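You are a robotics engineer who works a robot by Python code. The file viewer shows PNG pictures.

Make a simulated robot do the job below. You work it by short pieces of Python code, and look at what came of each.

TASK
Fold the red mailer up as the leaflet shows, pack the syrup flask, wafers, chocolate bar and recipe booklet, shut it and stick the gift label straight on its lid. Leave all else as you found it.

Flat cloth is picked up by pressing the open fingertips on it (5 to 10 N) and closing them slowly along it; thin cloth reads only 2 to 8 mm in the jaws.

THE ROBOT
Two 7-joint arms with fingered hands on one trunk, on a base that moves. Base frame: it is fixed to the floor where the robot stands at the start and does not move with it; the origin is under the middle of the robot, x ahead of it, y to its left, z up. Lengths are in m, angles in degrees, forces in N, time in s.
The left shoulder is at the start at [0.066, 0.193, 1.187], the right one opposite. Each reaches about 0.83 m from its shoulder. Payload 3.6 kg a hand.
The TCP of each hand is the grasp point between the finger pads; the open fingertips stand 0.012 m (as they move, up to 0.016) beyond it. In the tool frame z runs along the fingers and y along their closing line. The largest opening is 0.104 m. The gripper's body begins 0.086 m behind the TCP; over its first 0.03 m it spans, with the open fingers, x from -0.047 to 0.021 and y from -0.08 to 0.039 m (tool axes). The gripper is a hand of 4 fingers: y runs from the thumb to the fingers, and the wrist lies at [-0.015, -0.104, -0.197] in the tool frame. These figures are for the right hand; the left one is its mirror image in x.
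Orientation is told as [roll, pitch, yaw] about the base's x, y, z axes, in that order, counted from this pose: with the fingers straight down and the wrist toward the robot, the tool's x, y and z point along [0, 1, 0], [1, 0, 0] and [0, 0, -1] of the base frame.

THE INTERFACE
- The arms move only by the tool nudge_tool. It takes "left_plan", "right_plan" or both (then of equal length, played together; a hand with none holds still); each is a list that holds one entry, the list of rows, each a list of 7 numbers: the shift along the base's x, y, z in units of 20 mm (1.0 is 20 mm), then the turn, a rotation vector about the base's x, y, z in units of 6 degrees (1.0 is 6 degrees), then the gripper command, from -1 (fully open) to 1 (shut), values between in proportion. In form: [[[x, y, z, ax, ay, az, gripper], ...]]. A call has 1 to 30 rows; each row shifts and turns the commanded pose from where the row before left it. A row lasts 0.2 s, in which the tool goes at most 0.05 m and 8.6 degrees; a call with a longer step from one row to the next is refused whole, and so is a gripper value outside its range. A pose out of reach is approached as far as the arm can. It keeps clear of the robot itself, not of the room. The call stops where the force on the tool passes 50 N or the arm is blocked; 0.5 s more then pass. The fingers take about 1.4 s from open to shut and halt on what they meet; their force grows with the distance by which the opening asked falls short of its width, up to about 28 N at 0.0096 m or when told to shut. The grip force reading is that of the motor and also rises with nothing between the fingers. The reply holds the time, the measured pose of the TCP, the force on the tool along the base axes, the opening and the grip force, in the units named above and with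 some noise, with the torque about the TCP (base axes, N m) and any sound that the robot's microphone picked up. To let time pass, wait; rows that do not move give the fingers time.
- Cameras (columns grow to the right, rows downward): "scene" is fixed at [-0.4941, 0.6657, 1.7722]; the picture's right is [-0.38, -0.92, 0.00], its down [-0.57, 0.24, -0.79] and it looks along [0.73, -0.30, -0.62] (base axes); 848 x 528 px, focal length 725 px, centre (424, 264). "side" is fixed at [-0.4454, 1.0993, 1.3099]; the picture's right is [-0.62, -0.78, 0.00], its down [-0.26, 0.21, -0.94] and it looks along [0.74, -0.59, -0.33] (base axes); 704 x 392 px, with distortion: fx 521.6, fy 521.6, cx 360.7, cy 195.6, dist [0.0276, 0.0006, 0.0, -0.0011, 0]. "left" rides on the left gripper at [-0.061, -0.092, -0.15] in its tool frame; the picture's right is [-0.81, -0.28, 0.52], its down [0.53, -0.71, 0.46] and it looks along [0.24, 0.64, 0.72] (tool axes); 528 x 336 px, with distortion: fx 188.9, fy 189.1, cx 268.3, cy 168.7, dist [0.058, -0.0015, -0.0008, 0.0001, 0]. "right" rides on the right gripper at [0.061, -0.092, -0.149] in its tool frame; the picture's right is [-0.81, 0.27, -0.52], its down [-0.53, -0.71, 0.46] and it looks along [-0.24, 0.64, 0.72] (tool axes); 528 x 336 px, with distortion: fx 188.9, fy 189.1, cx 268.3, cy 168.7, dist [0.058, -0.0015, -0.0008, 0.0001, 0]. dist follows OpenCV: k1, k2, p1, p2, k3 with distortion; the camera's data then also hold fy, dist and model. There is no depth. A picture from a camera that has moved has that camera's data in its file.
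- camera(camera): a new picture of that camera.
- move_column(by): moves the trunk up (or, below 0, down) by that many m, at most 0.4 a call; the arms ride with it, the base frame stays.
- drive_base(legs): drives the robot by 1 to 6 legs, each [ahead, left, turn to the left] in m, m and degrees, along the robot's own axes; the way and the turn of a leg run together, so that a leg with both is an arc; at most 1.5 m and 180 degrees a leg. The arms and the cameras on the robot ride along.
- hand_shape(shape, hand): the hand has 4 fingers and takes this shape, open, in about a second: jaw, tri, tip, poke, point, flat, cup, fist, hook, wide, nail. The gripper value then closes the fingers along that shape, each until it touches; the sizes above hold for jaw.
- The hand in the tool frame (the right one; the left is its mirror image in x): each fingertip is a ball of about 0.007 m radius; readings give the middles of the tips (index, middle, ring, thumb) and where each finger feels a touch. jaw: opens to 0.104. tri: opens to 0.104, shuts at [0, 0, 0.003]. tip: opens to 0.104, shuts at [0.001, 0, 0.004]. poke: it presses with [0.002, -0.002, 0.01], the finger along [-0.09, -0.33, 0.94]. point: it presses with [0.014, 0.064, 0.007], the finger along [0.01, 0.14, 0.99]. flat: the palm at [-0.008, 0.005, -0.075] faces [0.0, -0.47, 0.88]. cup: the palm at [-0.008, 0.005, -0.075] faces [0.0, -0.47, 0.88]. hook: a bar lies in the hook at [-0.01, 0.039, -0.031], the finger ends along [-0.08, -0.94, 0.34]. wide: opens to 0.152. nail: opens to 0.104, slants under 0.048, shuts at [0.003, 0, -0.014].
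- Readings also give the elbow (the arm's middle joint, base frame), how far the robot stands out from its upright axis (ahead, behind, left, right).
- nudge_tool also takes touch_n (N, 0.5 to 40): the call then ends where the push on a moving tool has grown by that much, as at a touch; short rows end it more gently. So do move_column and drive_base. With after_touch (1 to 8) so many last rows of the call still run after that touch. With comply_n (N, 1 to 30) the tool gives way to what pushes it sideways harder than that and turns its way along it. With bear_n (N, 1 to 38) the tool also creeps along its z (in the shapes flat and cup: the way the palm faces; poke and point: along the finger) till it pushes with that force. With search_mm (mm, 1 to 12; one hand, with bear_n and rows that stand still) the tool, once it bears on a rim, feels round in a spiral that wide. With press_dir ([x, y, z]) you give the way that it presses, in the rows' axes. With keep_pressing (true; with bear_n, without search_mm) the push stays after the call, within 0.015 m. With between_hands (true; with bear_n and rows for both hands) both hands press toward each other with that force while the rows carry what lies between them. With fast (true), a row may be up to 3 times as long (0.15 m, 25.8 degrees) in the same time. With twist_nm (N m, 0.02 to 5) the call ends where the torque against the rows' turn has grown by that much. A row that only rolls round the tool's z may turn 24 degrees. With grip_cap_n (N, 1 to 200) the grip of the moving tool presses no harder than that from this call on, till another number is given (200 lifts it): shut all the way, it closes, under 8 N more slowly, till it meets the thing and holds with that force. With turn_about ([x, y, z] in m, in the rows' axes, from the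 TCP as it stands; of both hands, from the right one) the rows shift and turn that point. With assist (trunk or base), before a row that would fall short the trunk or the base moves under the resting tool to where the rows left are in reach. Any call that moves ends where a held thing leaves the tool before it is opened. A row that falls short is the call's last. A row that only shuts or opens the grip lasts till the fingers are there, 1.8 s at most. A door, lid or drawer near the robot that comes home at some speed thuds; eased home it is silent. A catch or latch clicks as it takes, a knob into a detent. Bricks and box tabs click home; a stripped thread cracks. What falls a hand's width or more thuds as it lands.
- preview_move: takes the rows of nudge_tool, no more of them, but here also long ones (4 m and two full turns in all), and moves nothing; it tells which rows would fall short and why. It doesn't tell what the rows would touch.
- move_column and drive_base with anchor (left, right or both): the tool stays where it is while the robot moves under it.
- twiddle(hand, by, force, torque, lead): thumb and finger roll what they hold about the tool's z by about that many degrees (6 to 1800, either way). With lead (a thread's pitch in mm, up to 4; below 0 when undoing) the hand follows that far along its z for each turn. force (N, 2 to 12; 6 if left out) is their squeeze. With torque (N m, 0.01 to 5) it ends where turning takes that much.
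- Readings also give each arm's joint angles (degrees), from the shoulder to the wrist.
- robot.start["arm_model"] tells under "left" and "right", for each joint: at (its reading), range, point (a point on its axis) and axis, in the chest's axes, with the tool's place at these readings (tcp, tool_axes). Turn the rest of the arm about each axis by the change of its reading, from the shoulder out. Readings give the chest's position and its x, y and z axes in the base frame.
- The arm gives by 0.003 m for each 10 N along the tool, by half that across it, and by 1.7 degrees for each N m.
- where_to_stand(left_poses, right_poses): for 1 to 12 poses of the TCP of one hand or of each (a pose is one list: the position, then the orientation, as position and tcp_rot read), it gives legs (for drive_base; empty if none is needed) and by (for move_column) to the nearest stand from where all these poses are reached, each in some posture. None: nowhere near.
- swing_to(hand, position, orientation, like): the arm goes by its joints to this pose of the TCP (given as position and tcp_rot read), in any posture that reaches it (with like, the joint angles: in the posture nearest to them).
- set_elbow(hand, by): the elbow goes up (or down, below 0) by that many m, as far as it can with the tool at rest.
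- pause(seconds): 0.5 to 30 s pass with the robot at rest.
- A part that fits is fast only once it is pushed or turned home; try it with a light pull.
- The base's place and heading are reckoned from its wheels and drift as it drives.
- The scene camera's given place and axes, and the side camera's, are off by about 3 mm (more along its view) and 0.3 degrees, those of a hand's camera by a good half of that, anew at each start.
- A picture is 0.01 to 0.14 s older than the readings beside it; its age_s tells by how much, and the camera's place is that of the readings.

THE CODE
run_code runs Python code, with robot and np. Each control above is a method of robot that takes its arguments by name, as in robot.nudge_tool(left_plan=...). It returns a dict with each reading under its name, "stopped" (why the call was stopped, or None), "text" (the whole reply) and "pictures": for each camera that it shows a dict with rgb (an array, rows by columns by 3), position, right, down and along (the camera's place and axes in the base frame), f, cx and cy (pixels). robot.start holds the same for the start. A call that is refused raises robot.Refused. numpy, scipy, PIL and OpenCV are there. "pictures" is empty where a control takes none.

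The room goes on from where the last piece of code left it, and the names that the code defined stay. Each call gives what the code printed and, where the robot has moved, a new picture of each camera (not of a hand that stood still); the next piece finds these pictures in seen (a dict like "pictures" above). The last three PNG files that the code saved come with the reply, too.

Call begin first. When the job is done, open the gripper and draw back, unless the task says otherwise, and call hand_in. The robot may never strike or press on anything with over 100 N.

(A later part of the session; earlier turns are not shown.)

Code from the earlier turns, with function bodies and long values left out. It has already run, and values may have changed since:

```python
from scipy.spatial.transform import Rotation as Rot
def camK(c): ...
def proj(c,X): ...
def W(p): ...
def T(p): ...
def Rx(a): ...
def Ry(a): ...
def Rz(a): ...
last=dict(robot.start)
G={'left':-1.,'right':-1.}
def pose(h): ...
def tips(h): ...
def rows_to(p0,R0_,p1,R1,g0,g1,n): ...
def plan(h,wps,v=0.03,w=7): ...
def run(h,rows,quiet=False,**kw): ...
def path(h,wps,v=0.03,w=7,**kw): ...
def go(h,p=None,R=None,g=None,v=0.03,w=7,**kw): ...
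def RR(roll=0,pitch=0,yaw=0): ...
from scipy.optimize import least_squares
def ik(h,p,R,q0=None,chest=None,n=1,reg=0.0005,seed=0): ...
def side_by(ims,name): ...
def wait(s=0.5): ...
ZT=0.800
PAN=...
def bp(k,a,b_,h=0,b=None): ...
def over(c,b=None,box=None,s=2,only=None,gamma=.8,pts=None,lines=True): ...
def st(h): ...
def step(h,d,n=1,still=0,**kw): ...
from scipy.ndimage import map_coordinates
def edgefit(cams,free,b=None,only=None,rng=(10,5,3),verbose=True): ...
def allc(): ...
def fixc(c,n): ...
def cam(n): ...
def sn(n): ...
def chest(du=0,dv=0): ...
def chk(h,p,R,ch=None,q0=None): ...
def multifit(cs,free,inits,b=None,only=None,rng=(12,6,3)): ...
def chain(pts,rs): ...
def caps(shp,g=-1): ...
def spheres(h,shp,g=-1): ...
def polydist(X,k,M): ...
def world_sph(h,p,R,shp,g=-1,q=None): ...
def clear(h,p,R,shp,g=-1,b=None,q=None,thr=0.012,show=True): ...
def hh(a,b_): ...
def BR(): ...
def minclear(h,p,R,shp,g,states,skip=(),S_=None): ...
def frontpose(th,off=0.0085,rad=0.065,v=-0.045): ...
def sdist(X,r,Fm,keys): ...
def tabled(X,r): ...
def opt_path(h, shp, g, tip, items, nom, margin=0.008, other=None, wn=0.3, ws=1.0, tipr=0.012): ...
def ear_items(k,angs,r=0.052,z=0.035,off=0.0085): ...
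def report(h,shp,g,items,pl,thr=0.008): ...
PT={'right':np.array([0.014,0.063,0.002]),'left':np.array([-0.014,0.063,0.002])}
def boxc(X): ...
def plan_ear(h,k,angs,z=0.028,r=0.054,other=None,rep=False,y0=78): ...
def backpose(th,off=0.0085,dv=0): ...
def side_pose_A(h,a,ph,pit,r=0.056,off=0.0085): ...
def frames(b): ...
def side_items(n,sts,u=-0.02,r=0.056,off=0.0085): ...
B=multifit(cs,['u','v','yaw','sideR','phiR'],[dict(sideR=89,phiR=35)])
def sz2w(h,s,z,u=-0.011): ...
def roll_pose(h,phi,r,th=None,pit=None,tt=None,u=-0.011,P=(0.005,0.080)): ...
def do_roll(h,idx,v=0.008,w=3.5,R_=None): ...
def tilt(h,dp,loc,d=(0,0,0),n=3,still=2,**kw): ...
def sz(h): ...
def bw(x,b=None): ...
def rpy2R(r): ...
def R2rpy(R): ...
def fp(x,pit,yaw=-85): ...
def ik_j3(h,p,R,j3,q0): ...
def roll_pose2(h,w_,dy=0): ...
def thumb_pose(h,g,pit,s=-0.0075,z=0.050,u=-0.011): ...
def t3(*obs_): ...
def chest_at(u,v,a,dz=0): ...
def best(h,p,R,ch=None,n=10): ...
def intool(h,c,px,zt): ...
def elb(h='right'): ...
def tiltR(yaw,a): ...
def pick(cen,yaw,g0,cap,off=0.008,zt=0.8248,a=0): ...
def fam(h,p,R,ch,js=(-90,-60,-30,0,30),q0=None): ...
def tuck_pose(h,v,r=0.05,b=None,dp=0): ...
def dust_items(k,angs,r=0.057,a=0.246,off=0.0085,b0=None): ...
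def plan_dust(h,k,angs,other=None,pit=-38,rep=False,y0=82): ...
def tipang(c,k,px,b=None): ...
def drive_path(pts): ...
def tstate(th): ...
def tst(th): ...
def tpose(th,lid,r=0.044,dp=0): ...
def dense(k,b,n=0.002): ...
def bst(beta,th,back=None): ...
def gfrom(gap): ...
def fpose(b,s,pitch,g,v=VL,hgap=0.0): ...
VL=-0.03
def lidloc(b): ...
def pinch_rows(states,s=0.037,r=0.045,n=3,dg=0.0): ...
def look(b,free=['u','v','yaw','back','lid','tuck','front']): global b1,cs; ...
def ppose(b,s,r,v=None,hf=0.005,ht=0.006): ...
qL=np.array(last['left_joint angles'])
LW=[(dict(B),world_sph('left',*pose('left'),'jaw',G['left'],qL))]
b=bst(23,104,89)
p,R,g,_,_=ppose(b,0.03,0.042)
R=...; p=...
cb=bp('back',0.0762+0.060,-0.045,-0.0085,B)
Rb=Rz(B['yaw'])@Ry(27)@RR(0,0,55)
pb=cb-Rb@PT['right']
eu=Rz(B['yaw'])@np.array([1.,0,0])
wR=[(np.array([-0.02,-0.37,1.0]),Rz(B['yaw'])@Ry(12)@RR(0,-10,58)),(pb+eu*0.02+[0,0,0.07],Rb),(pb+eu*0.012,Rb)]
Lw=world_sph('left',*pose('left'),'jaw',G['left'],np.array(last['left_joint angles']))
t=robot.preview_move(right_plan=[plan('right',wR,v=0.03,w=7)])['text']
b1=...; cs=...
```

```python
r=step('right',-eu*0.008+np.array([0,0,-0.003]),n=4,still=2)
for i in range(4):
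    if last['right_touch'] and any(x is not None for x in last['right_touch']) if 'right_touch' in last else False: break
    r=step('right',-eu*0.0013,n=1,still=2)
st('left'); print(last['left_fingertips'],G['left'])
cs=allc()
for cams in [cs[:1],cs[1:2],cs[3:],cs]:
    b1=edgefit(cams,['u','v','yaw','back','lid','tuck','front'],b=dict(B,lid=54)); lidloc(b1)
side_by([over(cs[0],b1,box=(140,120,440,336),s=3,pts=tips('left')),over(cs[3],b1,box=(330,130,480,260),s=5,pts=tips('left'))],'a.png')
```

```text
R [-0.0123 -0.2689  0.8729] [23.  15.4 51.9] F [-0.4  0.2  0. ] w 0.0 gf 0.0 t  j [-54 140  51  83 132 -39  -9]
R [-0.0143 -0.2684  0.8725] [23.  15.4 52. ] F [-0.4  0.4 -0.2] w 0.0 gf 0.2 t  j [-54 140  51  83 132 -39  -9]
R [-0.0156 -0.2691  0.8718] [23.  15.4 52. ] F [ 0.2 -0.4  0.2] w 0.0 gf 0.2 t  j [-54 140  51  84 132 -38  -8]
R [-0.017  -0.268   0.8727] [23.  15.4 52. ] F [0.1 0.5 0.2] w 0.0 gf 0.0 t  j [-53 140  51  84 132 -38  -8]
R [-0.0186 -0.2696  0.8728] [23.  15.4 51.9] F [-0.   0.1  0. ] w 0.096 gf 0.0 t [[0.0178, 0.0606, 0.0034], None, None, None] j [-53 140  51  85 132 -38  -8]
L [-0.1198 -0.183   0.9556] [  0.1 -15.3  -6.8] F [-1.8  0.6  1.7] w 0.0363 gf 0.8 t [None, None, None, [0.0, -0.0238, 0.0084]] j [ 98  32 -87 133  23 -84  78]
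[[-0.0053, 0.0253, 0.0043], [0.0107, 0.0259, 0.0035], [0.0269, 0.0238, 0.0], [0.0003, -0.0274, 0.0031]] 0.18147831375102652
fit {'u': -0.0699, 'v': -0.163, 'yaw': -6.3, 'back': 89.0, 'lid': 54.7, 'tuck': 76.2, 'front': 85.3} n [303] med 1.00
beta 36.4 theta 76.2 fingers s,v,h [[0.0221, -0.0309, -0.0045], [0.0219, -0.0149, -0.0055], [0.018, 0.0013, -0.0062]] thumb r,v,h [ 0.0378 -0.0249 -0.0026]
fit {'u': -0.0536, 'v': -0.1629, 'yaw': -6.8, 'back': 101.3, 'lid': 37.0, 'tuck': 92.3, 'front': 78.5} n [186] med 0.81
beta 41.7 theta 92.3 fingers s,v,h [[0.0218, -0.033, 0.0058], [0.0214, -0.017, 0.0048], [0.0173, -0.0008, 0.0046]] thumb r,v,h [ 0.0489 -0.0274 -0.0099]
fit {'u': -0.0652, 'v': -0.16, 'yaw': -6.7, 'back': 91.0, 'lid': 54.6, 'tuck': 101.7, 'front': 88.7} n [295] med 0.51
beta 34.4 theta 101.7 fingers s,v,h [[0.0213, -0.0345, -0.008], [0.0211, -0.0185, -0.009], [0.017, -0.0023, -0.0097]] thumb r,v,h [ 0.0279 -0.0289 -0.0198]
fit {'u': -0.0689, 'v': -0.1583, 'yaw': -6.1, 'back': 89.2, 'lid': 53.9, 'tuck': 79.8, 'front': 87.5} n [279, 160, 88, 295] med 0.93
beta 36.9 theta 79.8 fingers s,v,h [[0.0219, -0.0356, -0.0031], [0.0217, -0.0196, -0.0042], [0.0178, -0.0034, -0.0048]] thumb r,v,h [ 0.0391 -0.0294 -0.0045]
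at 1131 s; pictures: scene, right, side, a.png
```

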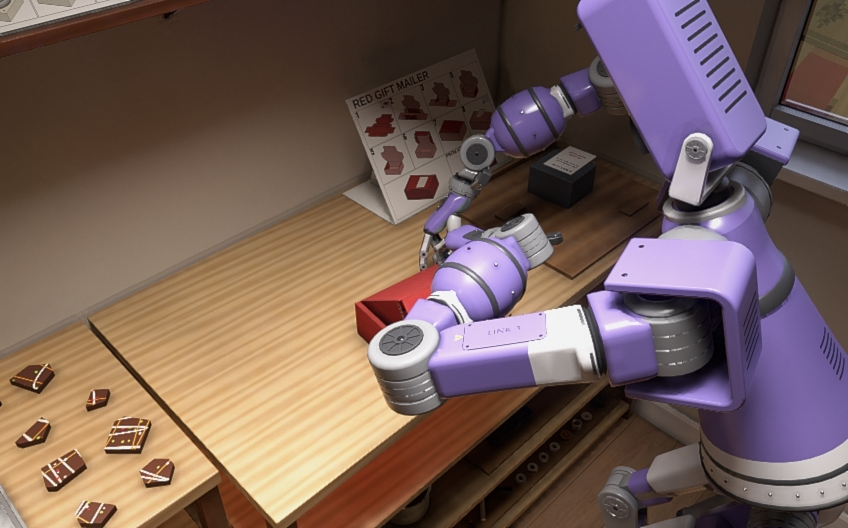

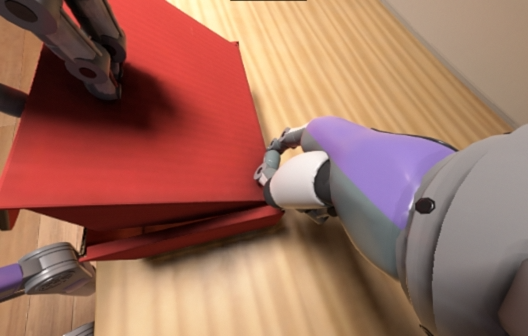

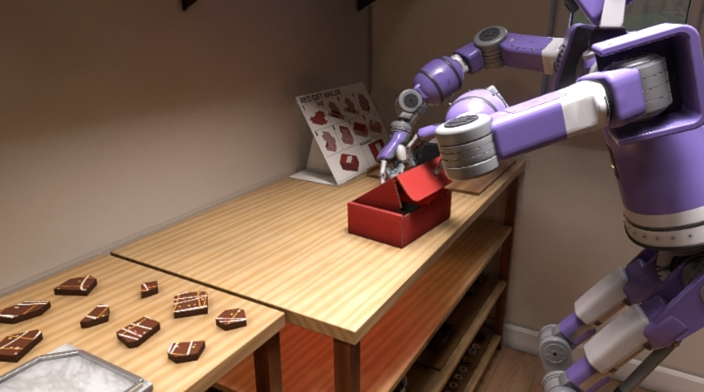

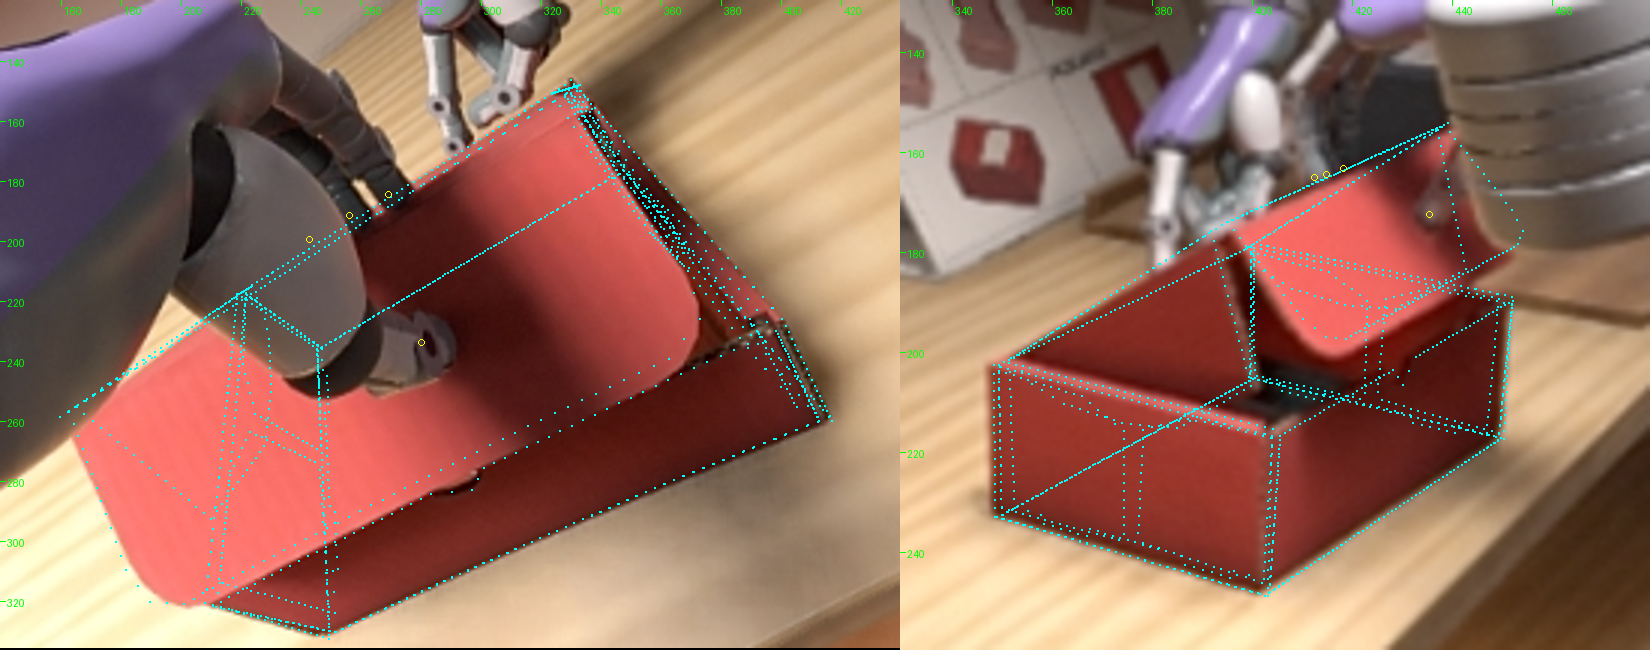

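```python
from scipy.ndimage import gaussian_filter
def samples(keys,ds=0.006):
    S_=[]
    for k in keys:
        Pn=np.array(PAN[k][3]); cen=Pn.mean(0)
        for a,b2 in zip(Pn,np.roll(Pn,-1,0)):
            L=np.linalg.norm(b2-a); n=max(1,int(L/ds)); t=(b2-a)/L; nn=np.array([t[1],-t[0]]); nn*=np.sign(nn@((a+b2)/2-cen))
            for s in (np.arange(n)+.5)/n: S_.append((k,a+(b2-a)*s,t,nn))
    return S_
def visible(cp,X,b,sph):
    ok=np.ones(len(X),bool); D=X-cp; L=np.linalg.norm(D,axis=1); D=D/L[:,None]
    for k,M in frames(b).items():
        n=M[:3,2]; den=D@n; t=((M[:3,3]-cp)@n)/np.where(np.abs(den)<1e-6,1e-6,den); P=cp+D*t[:,None]
        hit=(t>0)&(t<L-0.012)&(polydist(P,k,M)<0.002); ok&=~hit
    for Xs_,r_,_ in sph:
        d=Xs_-cp; tt=D@d.T; dist=np.sqrt(np.maximum((d*d).sum(1)[None]-tt**2,0)); keep=np.linalg.norm(d,axis=1)>r_+0.01
        ok&=~((dist<r_[None]+0.004)&(tt>0)&(tt<L[:,None])&keep[None]).any(1)
    return ok
def vfit(cams,free,b,keys=('lid','tuck','front','sideL','sideR','dustL','dustR'),rng=(7,4,2.5),shp=('jaw','point'),shift=True):
    b=dict(b); S_=samples(keys); ks=[s[0] for s in S_]; loc=np.array([[*s[1],0,1] for s in S_]); lt=loc+np.array([[*s[2],0,0] for s in S_])*.001
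    sph=[world_sph(h,*pose(h),s,G[h],np.array(last[h+'_joint angles'])) for h,s in zip(('left','right'),shp)]
    sc=np.array([0.001 if k in('u','v','dz') else 1. for k in free]); ims=[gaussian_filter(c['rgb'].astype(float),(0.7,0.7,0)) for c in cams]
    def Xs(b,l):
        Fm=frames(b); M=np.array([Fm[k] for k in ks]); return np.einsum('nij,nj->ni',M,l)[:,:3]
    off=np.zeros((len(cams),2))
    for r_ in rng:
        Ms=[]
        for ci,(c,im) in enumerate(zip(cams,ims)):
            K,d,R,p=camK(c); Xt=Xs(b,loc); X=W(Xt); Y=(X-p)@R.T; q=proj(c,X)+off[ci]; t=proj(c,W(Xs(b,lt)))+off[ci]-q; t/=np.linalg.norm(t,axis=1)[:,None]+1e-9; n=np.c_[t[:,1],-t[:,0]]
            h,w=im.shape[:2]; ok=~np.isnan(q[:,0])&~np.isnan(n[:,0])&(np.hypot(Y[:,0],Y[:,1])<2*Y[:,2])&(q[:,0]>3)&(q[:,0]<w-4)&(q[:,1]>3)&(q[:,1]<h-4)&visible(T(p),Xt,b,sph)
            idx=np.where(ok)[0]; s=np.arange(-r_,r_+.01,.25)
            if not len(idx): Ms.append((idx,None,None)); continue
            def smp(o): Q=q[idx,None]+n[idx,None]*(s+o)[None,:,None]; return np.stack([map_coordinates(im[...,ch],[Q[...,1],Q[...,0]],order=1,mode='nearest') for ch in range(3)],-1)
            score=np.linalg.norm(smp(.8)-smp(-.8),axis=2); j=(score*(1-0.3*(s/r_)**2)).argmax(1); good=(score.max(1)>12)&(j>0)&(j<len(s)-1)
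            Ms.append((idx[good],(q[idx]+n[idx]*s[j][:,None])[good],n[idx][good]))
        x0=np.array([b.get(k,0.) for k in free]); nf=len(free)
        def f(x):
            bb=dict(b); bb.update(zip(free,x0+x[:nf]*sc)); X=W(Xs(bb,loc)); o=x[nf:].reshape(-1,2)
            return np.concatenate([((proj(c,X[i])+o[ci]-q)*n).sum(1) for ci,(c,(i,q,n)) in enumerate(zip(cams,Ms)) if len(i)]+[x[:nf]*0.03,x[nf:]*(1.5 if shift else 100)])
        r=least_squares(f,np.r_[np.zeros(nf),off.ravel()],loss='soft_l1',f_scale=max(0.7,r_/5)); b.update(zip(free,map(float,x0+r.x[:nf]*sc))); off=r.x[nf:].reshape(-1,2)
    print('vfit',{k:round(b[k],4 if k in('u','v','dz') else 1) for k in free},'n',[len(m[0]) for m in Ms],'med %.2f'%np.median(np.abs(r.fun)),off.round(1).tolist())
    return b
FR=['u','v','yaw','back','lid','tuck','front']
b2=vfit(cs,FR,dict(b1,lid=55,tuck=85)); b2=vfit(cs,FR,b2); lidloc(b2)
side_by([over(cs[0],b2,box=(140,120,440,336),s=2.6,pts=tips('left')),over(cs[3],b2,box=(330,130,480,260),s=4.3,pts=tips('left')),over(cs[1],b2,box=(0,0,300,300),s=1.9)],'a.png')
```

```text
vfit {'u': -0.072, 'v': -0.1559, 'yaw': -6.3, 'back': 90.0, 'lid': 54.9, 'tuck': 84.2, 'front': 89.1} n [235, 191, 111, 335] med 0.26 [[0.2, -2.8], [3.6, -0.9], [-1.2, -1.9], [-1.1, -0.9]]
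vfit {'u': -0.0718, 'v': -0.1559, 'yaw': -6.3, 'back': 90.1, 'lid': 54.8, 'tuck': 84.5, 'front': 88.9} n [234, 189, 112, 330] med 0.28 [[0.3, -2.6], [3.6, -0.8], [-1.1, -1.9], [-1.0, -1.0]]
beta 35.1 theta 84.5 fingers s,v,h [[0.0257, -0.0377, -0.0097], [0.0256, -0.0217, -0.0108], [0.0216, -0.0055, -0.0115]] thumb r,v,h [ 0.0308 -0.0317 -0.0058]
at 1131 s; pictures: a.png
```

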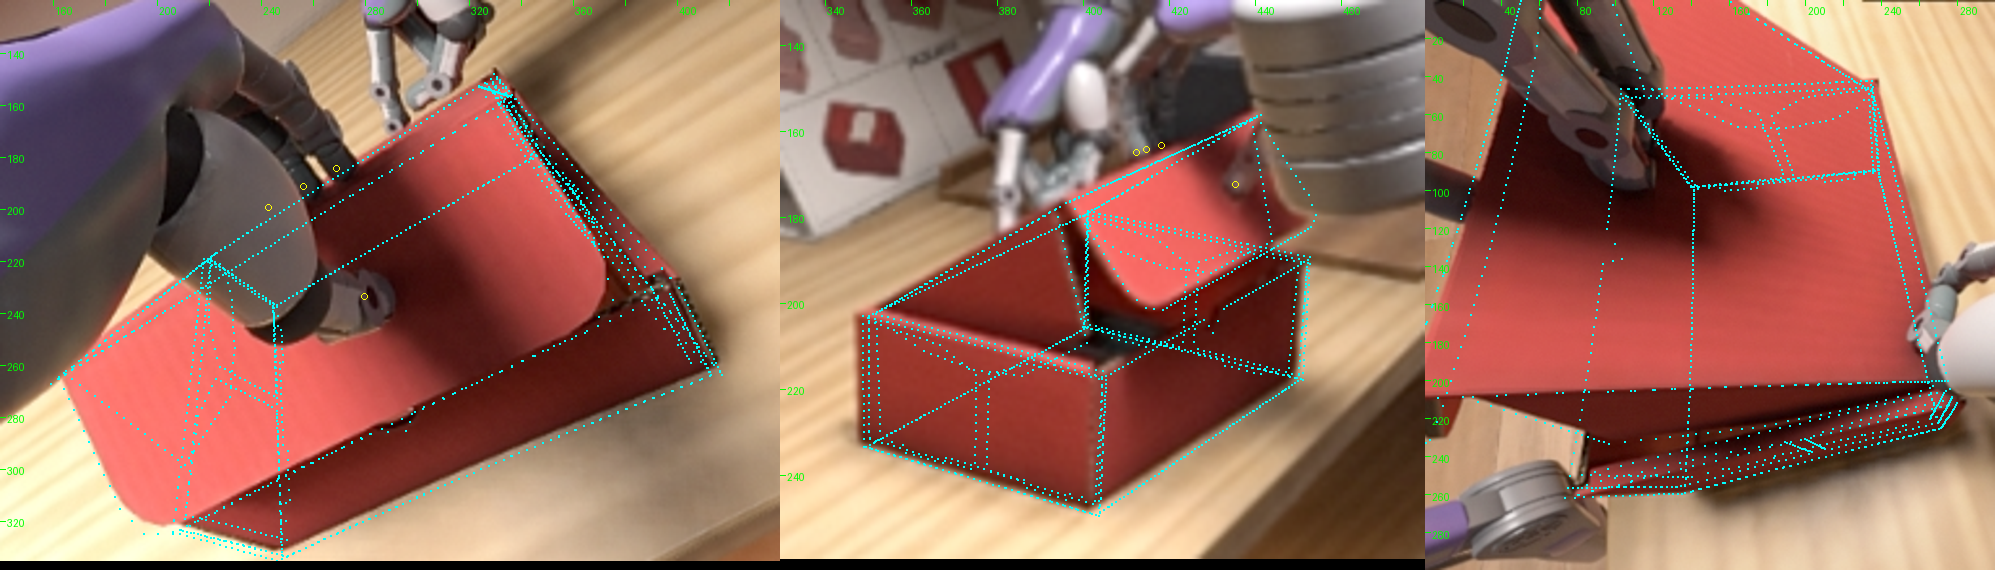

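```python
B.update(b2)
def look(b,free=FR):
    global cs,b1
    cs=allc(); b1=vfit(cs,free,b); b1=vfit(cs,free,b1); lidloc(b1)
    be=180-b1['back']-b1['lid']; tip=bp('tuck',0.375,0,0,b1); Mf=np.linalg.inv(frames(b1)['front']); l=(Mf@np.r_[tip,1])[:3]
    print('tip: below wall top %.4f, inside wall %.4f'%(l[0]+0.154,l[2]))
    side_by([over(cs[0],b1,box=(140,120,440,336),s=3,lines=False,gamma=.6),over(cs[3],b1,box=(330,130,480,260),s=5)],'a.png')
bet=np.radians(35); el=Rz(B['yaw'])@np.array([np.cos(bet),0,-np.sin(bet)]); en=Rz(B['yaw'])@np.array([np.sin(bet),0,np.cos(bet)])
r=step('left',el*0.011+en*0.003,n=8,still=3); st('right')
look(bst(36,98,89.5))
```

```text
>> stopped in row 4 (left hand): the held thing left the tool; the commanded pose is now the measured one
L [-0.1178 -0.1831  0.9568] [  0.1 -15.3  -6.8] F [-1.1  0.2  1.3] w 0.0437 gf 0.0 t [None, None, None, [0.0007, -0.0281, 0.0077]] j [ 98  31 -87 132  23 -84  78]
R [-0.0185 -0.2694  0.8729] [23.  15.4 51.9] F [0.4 0.4 0.4] w 0.0001 gf 0.1 t [[0.0185, 0.0585, 0.0031], None, None, None] j [-53 140  51  85 132 -38  -8]
vfit {'u': -0.0713, 'v': -0.1565, 'yaw': -6.1, 'back': 90.2, 'lid': 54.5, 'tuck': 88.2, 'front': 87.4} n [224, 195, 112, 330] med 0.34 [[0.2, -2.0], [3.1, -1.2], [-1.2, -1.5], [-0.8, -0.8]]
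vfit {'u': -0.0713, 'v': -0.1559, 'yaw': -6.3, 'back': 90.6, 'lid': 54.7, 'tuck': 84.3, 'front': 88.5} n [226, 197, 112, 328] med 0.26 [[0.9, -2.1], [3.8, -0.8], [-1.1, -1.9], [-0.9, -1.1]]
beta 34.7 theta 84.3 fingers s,v,h [[0.0286, -0.0383, -0.0152], [0.0289, -0.021, -0.015], [0.0255, -0.0052, -0.0171]] thumb r,v,h [ 0.0308 -0.0314 -0.007 ]
tip: below wall top -0.0304, inside wall -0.0147
at 1133 s; pictures: scene, right, left, side, a.png
```

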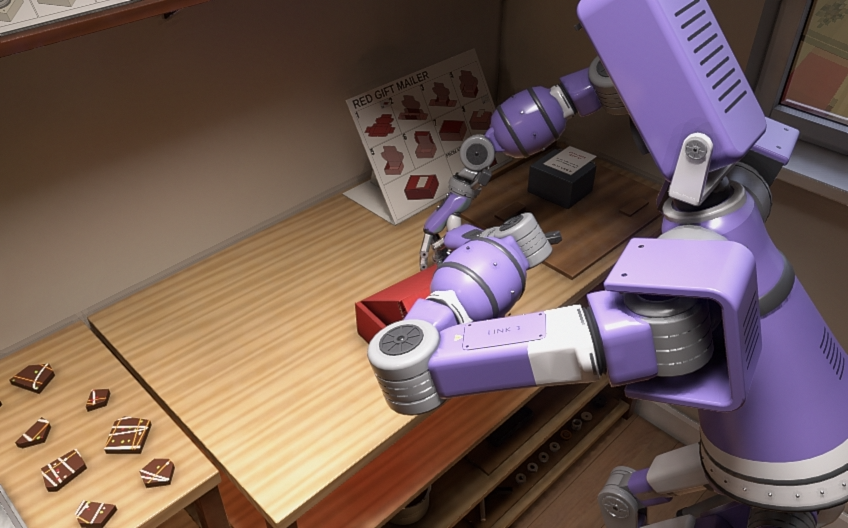

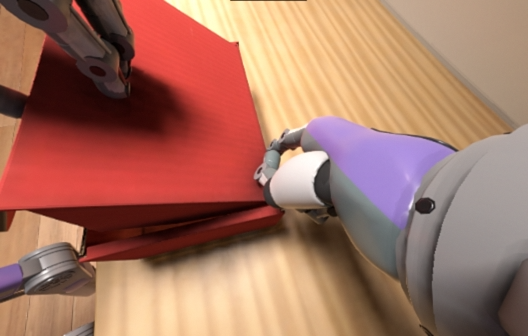

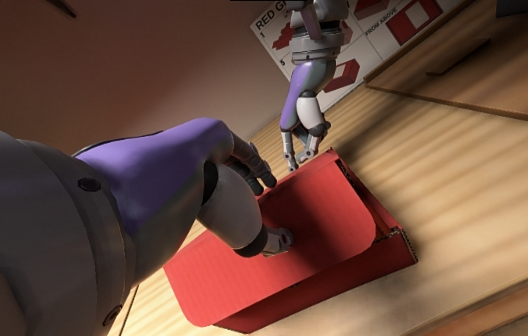

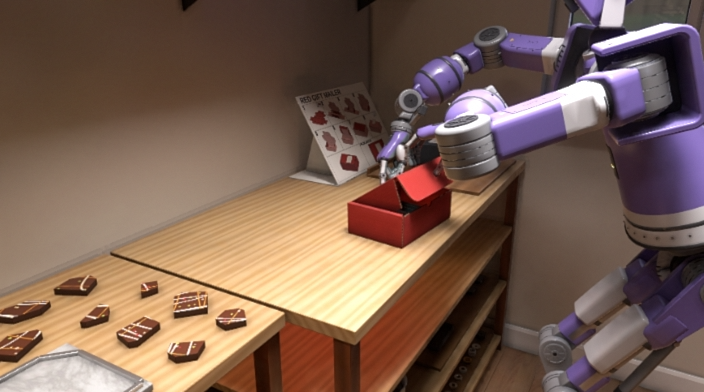

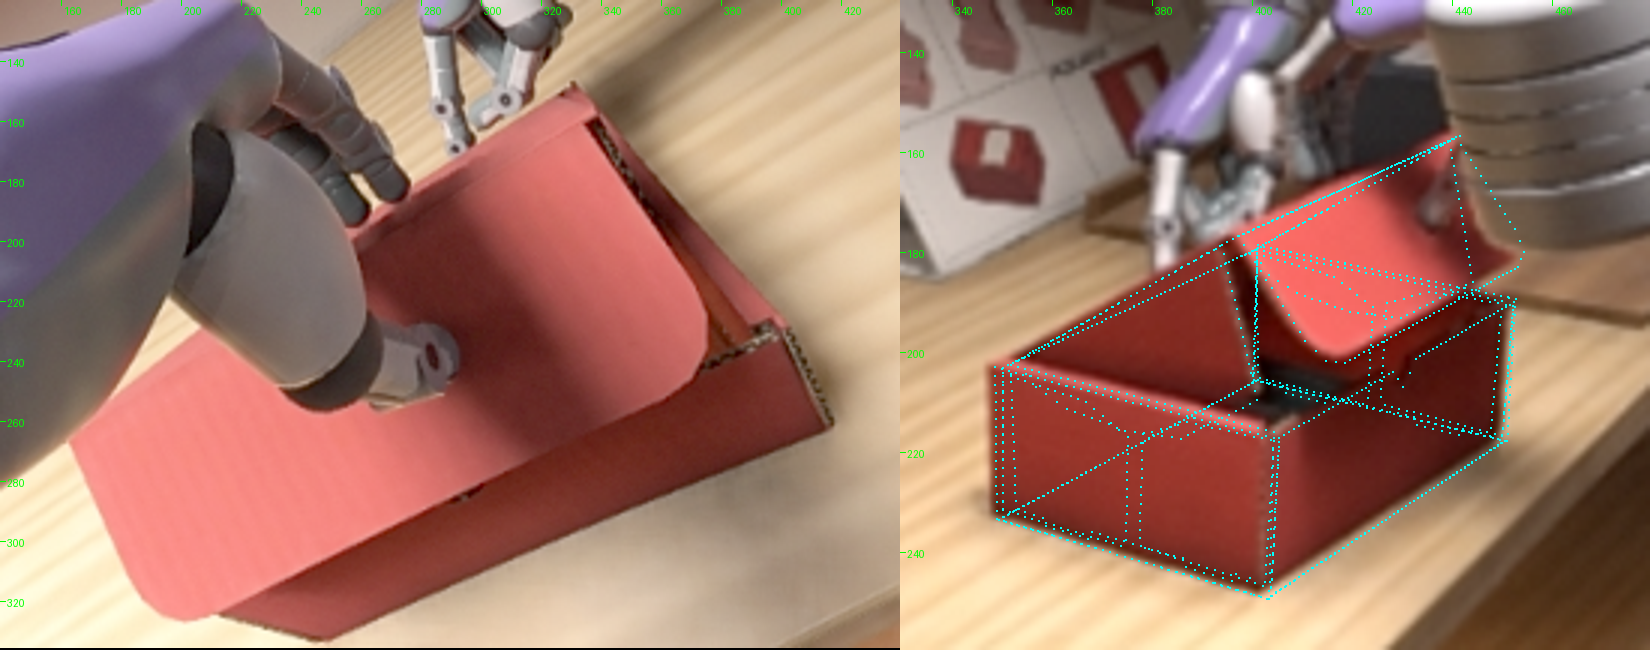

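```python
B.update(b1)
r=step('left',el*0.011+en*0.002,n=8,still=3); st('right')
look(bst(36,98,89.5))
```

```text
L [-0.1093 -0.1844  0.9512] [  0.  -15.1  -6.8] F [-4.5  0.3  2.5] w 0.0419 gf 0.0 t [None, None, None, [0.0002, -0.0252, 0.0071]] j [ 98  31 -87 130  22 -83  77]
R [-0.0183 -0.2695  0.873 ] [23.  15.2 51.9] F [ 1.7 -0.6 -0.1] w 0.0001 gf 0.1 t [[0.0178, 0.0602, 0.0013], None, None, None] j [-53 140  51  85 132 -38  -8]
vfit {'u': -0.0709, 'v': -0.1563, 'yaw': -6.6, 'back': 90.8, 'lid': 53.7, 'tuck': 100.2, 'front': 90.9} n [255, 207, 129, 331] med 0.31 [[-1.5, -2.7], [3.9, -0.9], [-1.7, -2.1], [-1.2, -1.1]]
vfit {'u': -0.0709, 'v': -0.1563, 'yaw': -6.6, 'back': 90.8, 'lid': 53.6, 'tuck': 100.2, 'front': 91.1} n [253, 208, 130, 332] med 0.28 [[-1.5, -2.6], [3.8, -1.0], [-1.6, -2.1], [-1.2, -1.1]]
beta 35.6 theta 100.2 fingers s,v,h [[0.0387, -0.0384, -0.0137], [0.039, -0.0211, -0.0135], [0.0355, -0.0053, -0.0154]] thumb r,v,h [ 0.03   -0.0323 -0.0033]
tip: below wall top -0.0216, inside wall -0.0026
at 1135 s; pictures: scene, left, side, a.png
```

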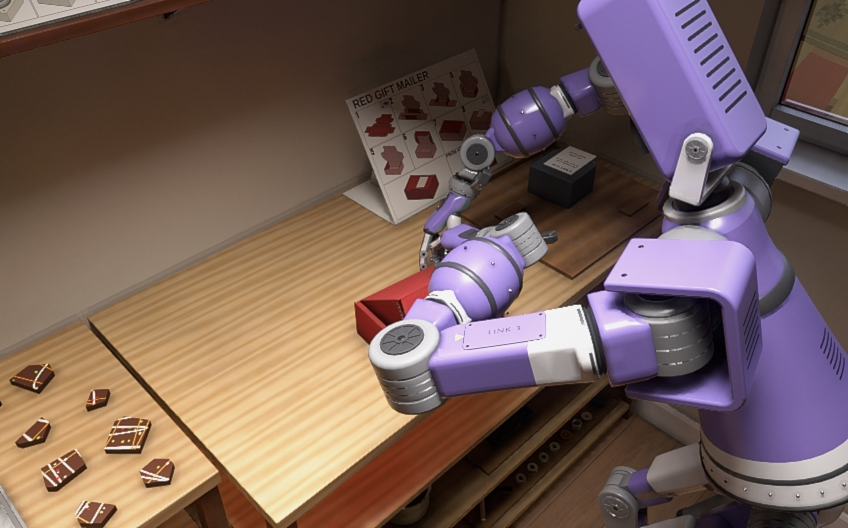

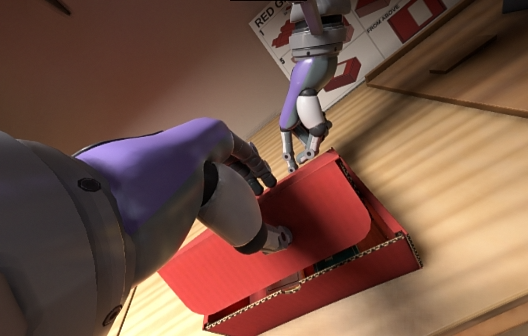

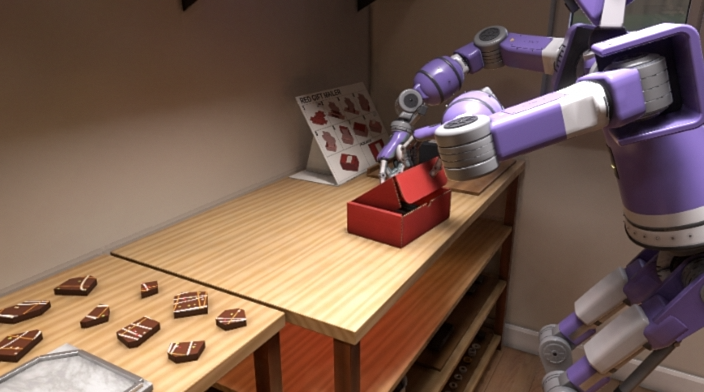

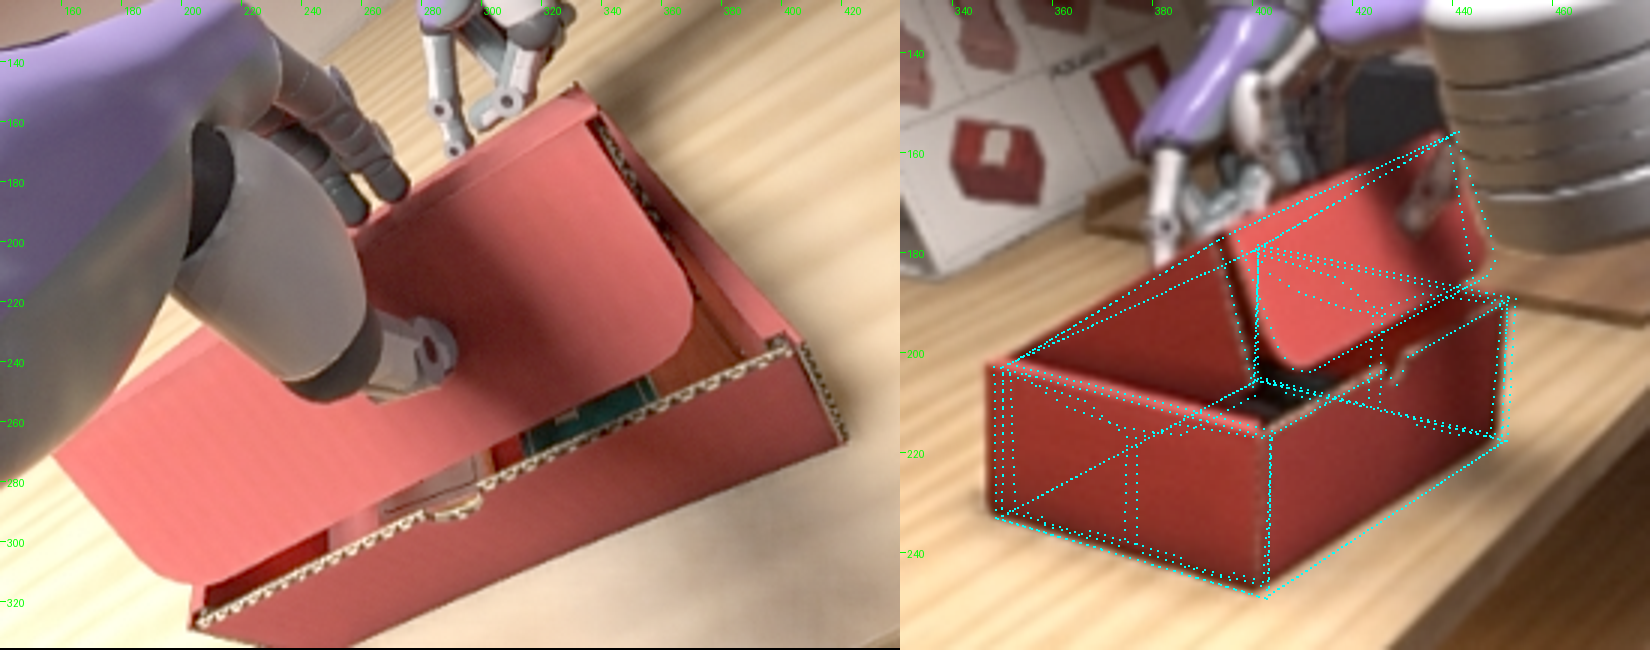

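```python
B.update(b1)
r=step('left',el*0.004,n=3,still=1)
def arc(h,dbeta,dr=0.0,frac=0.7,n=None,still=3,**kw):
    p,R=pose(h); H=bp('lid',0.154,0,0); ax=Rz(B['yaw'])@np.array([0,1.,0]); c=tips(h)[3]; loc=R.T@(c-p)
    n=n or max(2,int(abs(dbeta)/1.0)); rows=[]; pp,RRr=p,R
    for i in range(1,n+1):
        Q=Rot.from_rotvec(ax*np.radians(dbeta*i/n)).as_matrix(); cn=H+Q@(c-H); d=H-cn; d-=ax*(d@ax); cn=cn+d/np.linalg.norm(d)*dr*i/n
        Rn=Rot.from_rotvec(ax*np.radians(dbeta*frac*i/n)).as_matrix()@R; pn=cn-Rn@loc
        rows+=rows_to(pp,RRr,pn,Rn,G[h],G[h],1); pp,RRr=pn,Rn
    print('to',pp.round(4),R2rpy(RRr).round(1))
    return run(h,rows+[[0,0,0,0,0,0,G[h]]]*still,**kw)
r=arc('left',-5.5); st('right')
look(bst(30,106,90.5))
```

```text
L [-0.1059 -0.1834  0.949 ] [  0.  -15.1  -6.8] F [-5.   0.9  3.1] w 0.0435 gf 0.0 t [None, None, None, [-0.0008, -0.025, 0.0065]] j [ 98  31 -87 130  22 -82  77]
to [-0.1116 -0.1828  0.9377] [  0.  -18.9  -6.8]
L [-0.1103 -0.184   0.9375] [  0.1 -18.7  -6.8] F [-4.4  0.9  2.4] w 0.0422 gf 0.0 t [None, None, None, [0.0005, -0.0234, 0.0065]] j [ 94  32 -89 132  14 -81  79]
R [-0.018  -0.2695  0.873 ] [22.8 15.3 51.8] F [ 2.4 -0.2  0.2] w 0.0001 gf 0.0 t [[0.0182, 0.0598, 0.0033], None, None, None] j [-53 140  51  85 132 -38  -8]
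vfit {'u': -0.0702, 'v': -0.1572, 'yaw': -6.6, 'back': 91.1, 'lid': 58.3, 'tuck': 99.6, 'front': 91.1} n [236, 194, 147, 309] med 0.38 [[-2.0, -2.6], [3.7, -1.6], [-2.0, -1.6], [-1.5, -1.1]]
vfit {'u': -0.0705, 'v': -0.1573, 'yaw': -6.5, 'back': 91.0, 'lid': 58.6, 'tuck': 99.4, 'front': 91.0} n [234, 196, 147, 313] med 0.40 [[-2.4, -2.8], [3.7, -1.8], [-2.1, -1.7], [-1.6, -1.1]]
beta 30.5 theta 99.4 fingers s,v,h [[0.0451, -0.0372, -0.0124], [0.0453, -0.0199, -0.0122], [0.0419, -0.0041, -0.0142]] thumb r,v,h [ 0.0312 -0.031   0.0023]
tip: below wall top -0.0083, inside wall -0.0046
at 1138 s; pictures: scene, left, side, a.png
```

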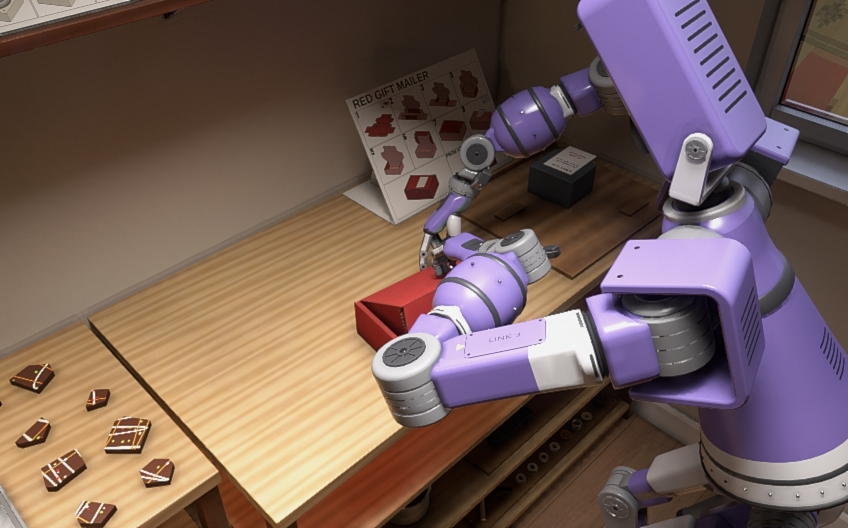

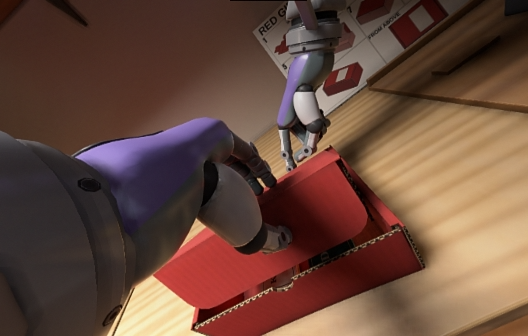

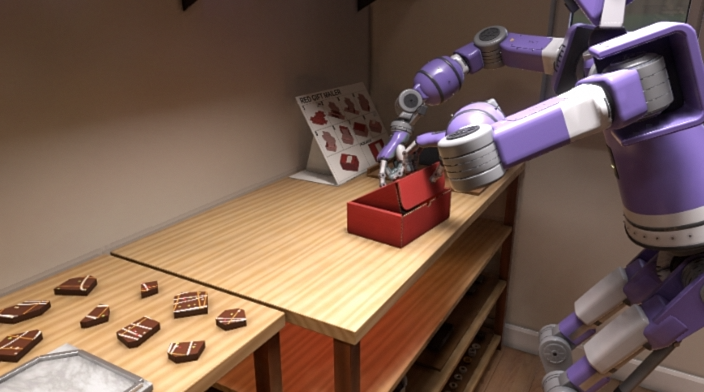

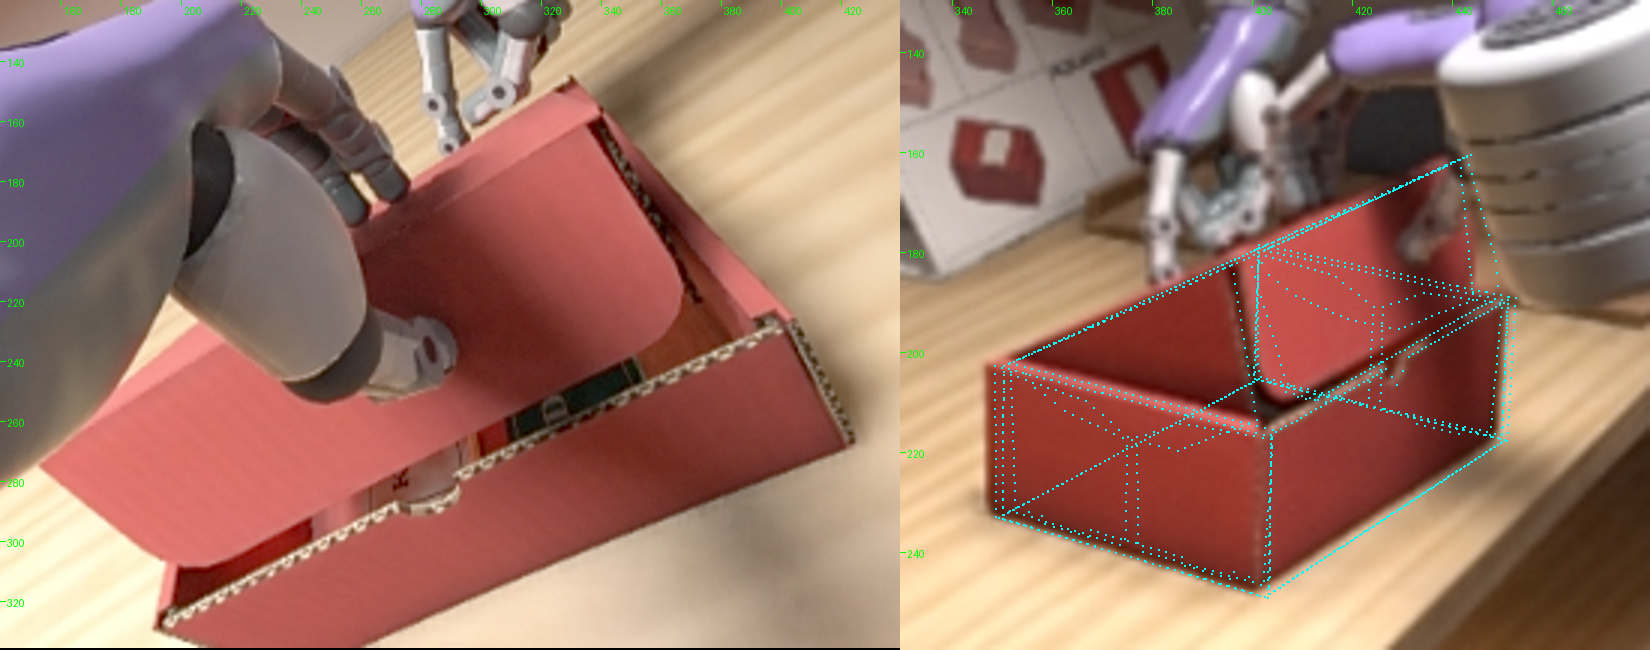

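```python
for th in [108,112,116]:
    b2=vfit(cs,FR,bst(30,th,90.5),rng=(4,2.5,2)); lidloc(b2)
    tip=bp('tuck',0.375,0,0,b2); l=(np.linalg.inv(frames(b2)['front'])@np.r_[tip,1])[:3]; print('tip below top %.4f inside %.4f'%(l[0]+0.154,l[2]))
side_by([over(cs[0],b2,box=(140,120,440,336),s=3,gamma=.6,only=['tuck','front']),over(cs[3],b2,box=(330,130,480,260),s=5,only=['tuck','front'])],'a.png')
```

```text
vfit {'u': -0.0696, 'v': -0.1574, 'yaw': -6.7, 'back': 91.3, 'lid': 58.1, 'tuck': 107.8, 'front': 90.7} n [246, 198, 151, 308] med 0.29 [[-1.7, -2.0], [3.2, -1.7], [-1.8, -1.4], [-1.2, -0.9]]
beta 30.6 theta 107.8 fingers s,v,h [[0.0447, -0.0372, -0.012], [0.0449, -0.0199, -0.0117], [0.0415, -0.0041, -0.0138]] thumb r,v,h [ 0.0316 -0.0311 -0.0027]
tip below top -0.0057 inside 0.0054
vfit {'u': -0.0697, 'v': -0.1574, 'yaw': -6.7, 'back': 91.2, 'lid': 58.1, 'tuck': 107.8, 'front': 90.5} n [248, 197, 150, 310] med 0.33 [[-1.8, -2.1], [3.3, -1.7], [-1.8, -1.4], [-1.2, -0.9]]
beta 30.6 theta 107.8 fingers s,v,h [[0.0448, -0.0372, -0.012], [0.0449, -0.0199, -0.0117], [0.0415, -0.0041, -0.0138]] thumb r,v,h [ 0.0316 -0.0312 -0.0027]
tip below top -0.0057 inside 0.0058
vfit {'u': -0.0697, 'v': -0.1574, 'yaw': -6.7, 'back': 91.2, 'lid': 58.2, 'tuck': 107.8, 'front': 90.6} n [247, 199, 150, 309] med 0.30 [[-1.7, -2.1], [3.3, -1.7], [-1.8, -1.4], [-1.2, -1.0]]
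beta 30.6 theta 107.8 fingers s,v,h [[0.0448, -0.0372, -0.012], [0.0449, -0.0199, -0.0117], [0.0415, -0.0041, -0.0138]] thumb r,v,h [ 0.0316 -0.0312 -0.0027]
tip below top -0.0057 inside 0.0057
at 1138 s; pictures: a.png
```

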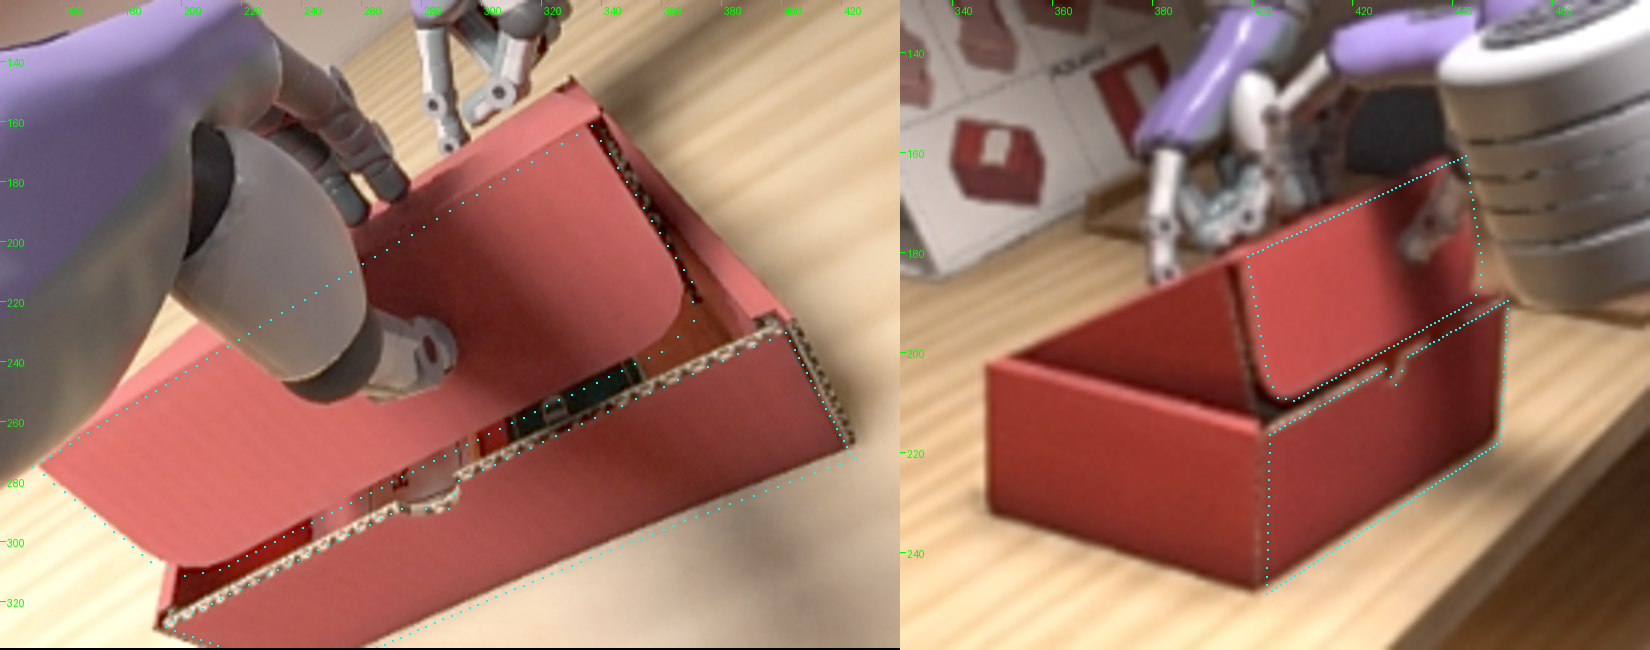

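```python
B.update(b2)
r=arc('left',-4.5,still=1)
r=arc('left',-4.0,dr=-0.002); st('right')
def look(b,free=FR,rng=(5,3,2),shp=('jaw','point')):
    global cs,b1
    cs=allc(); b1=vfit(cs,free,b,rng=rng,shp=shp); lidloc(b1)
    tip=bp('tuck',0.375,0,0,b1); Mf=np.linalg.inv(frames(b1)['front']); l=(Mf@np.r_[tip,1])[:3]
    print('tip: below wall top %.4f, inside wall %.4f'%(l[0]+0.154,l[2]))
    side_by([over(cs[0],b1,box=(140,120,440,336),s=3,lines=False,gamma=.6),over(cs[3],b1,box=(330,130,480,260),s=5,only=['lid','front'])],'a.png')
look(bst(22,103,91))
```

```text
to [-0.1142 -0.1836  0.928 ] [  0.1 -21.8  -6.8]
L [-0.1148 -0.1822  0.9288] [  0.4 -22.1  -6.8] F [-3.9  1.9  2.4] w 0.043 gf 0.1 t [None, None, None, [0.0002, -0.0241, 0.0058]] j [ 92  33 -91 132   6 -81  80]
to [-0.1196 -0.1816  0.9204] [  0.4 -24.9  -6.8]
L [-0.1199 -0.1824  0.919 ] [  0.  -24.7  -6.9] F [-2.5  0.7  2. ] w 0.0422 gf 0.0 t [None, None, None, [0.0004, -0.0237, 0.0059]] j [ 90  34 -94 133   0 -80  83]
R [-0.0183 -0.2685  0.8732] [22.9 15.2 51.8] F [ 2.9 -0.1 -0.2] w 0.0001 gf 0.1 t [[0.0178, 0.0603, 0.0036], None, None, None] j [-53 140  51  85 132 -38  -8]
vfit {'u': -0.0693, 'v': -0.158, 'yaw': -6.6, 'back': 91.8, 'lid': 65.9, 'tuck': 107.8, 'front': 89.6} n [230, 214, 188, 316] med 0.27 [[-2.0, -0.6], [3.2, -2.2], [-2.0, -1.4], [-0.9, -0.8]]
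beta 22.3 theta 107.8 fingers s,v,h [[0.0441, -0.0362, -0.0087], [0.0443, -0.0189, -0.0084], [0.041, -0.0031, -0.0106]] thumb r,v,h [ 0.0325 -0.03   -0.0055]
tip: below wall top 0.0154, inside wall 0.0069
at 1141 s; pictures: scene, left, side, a.png
```

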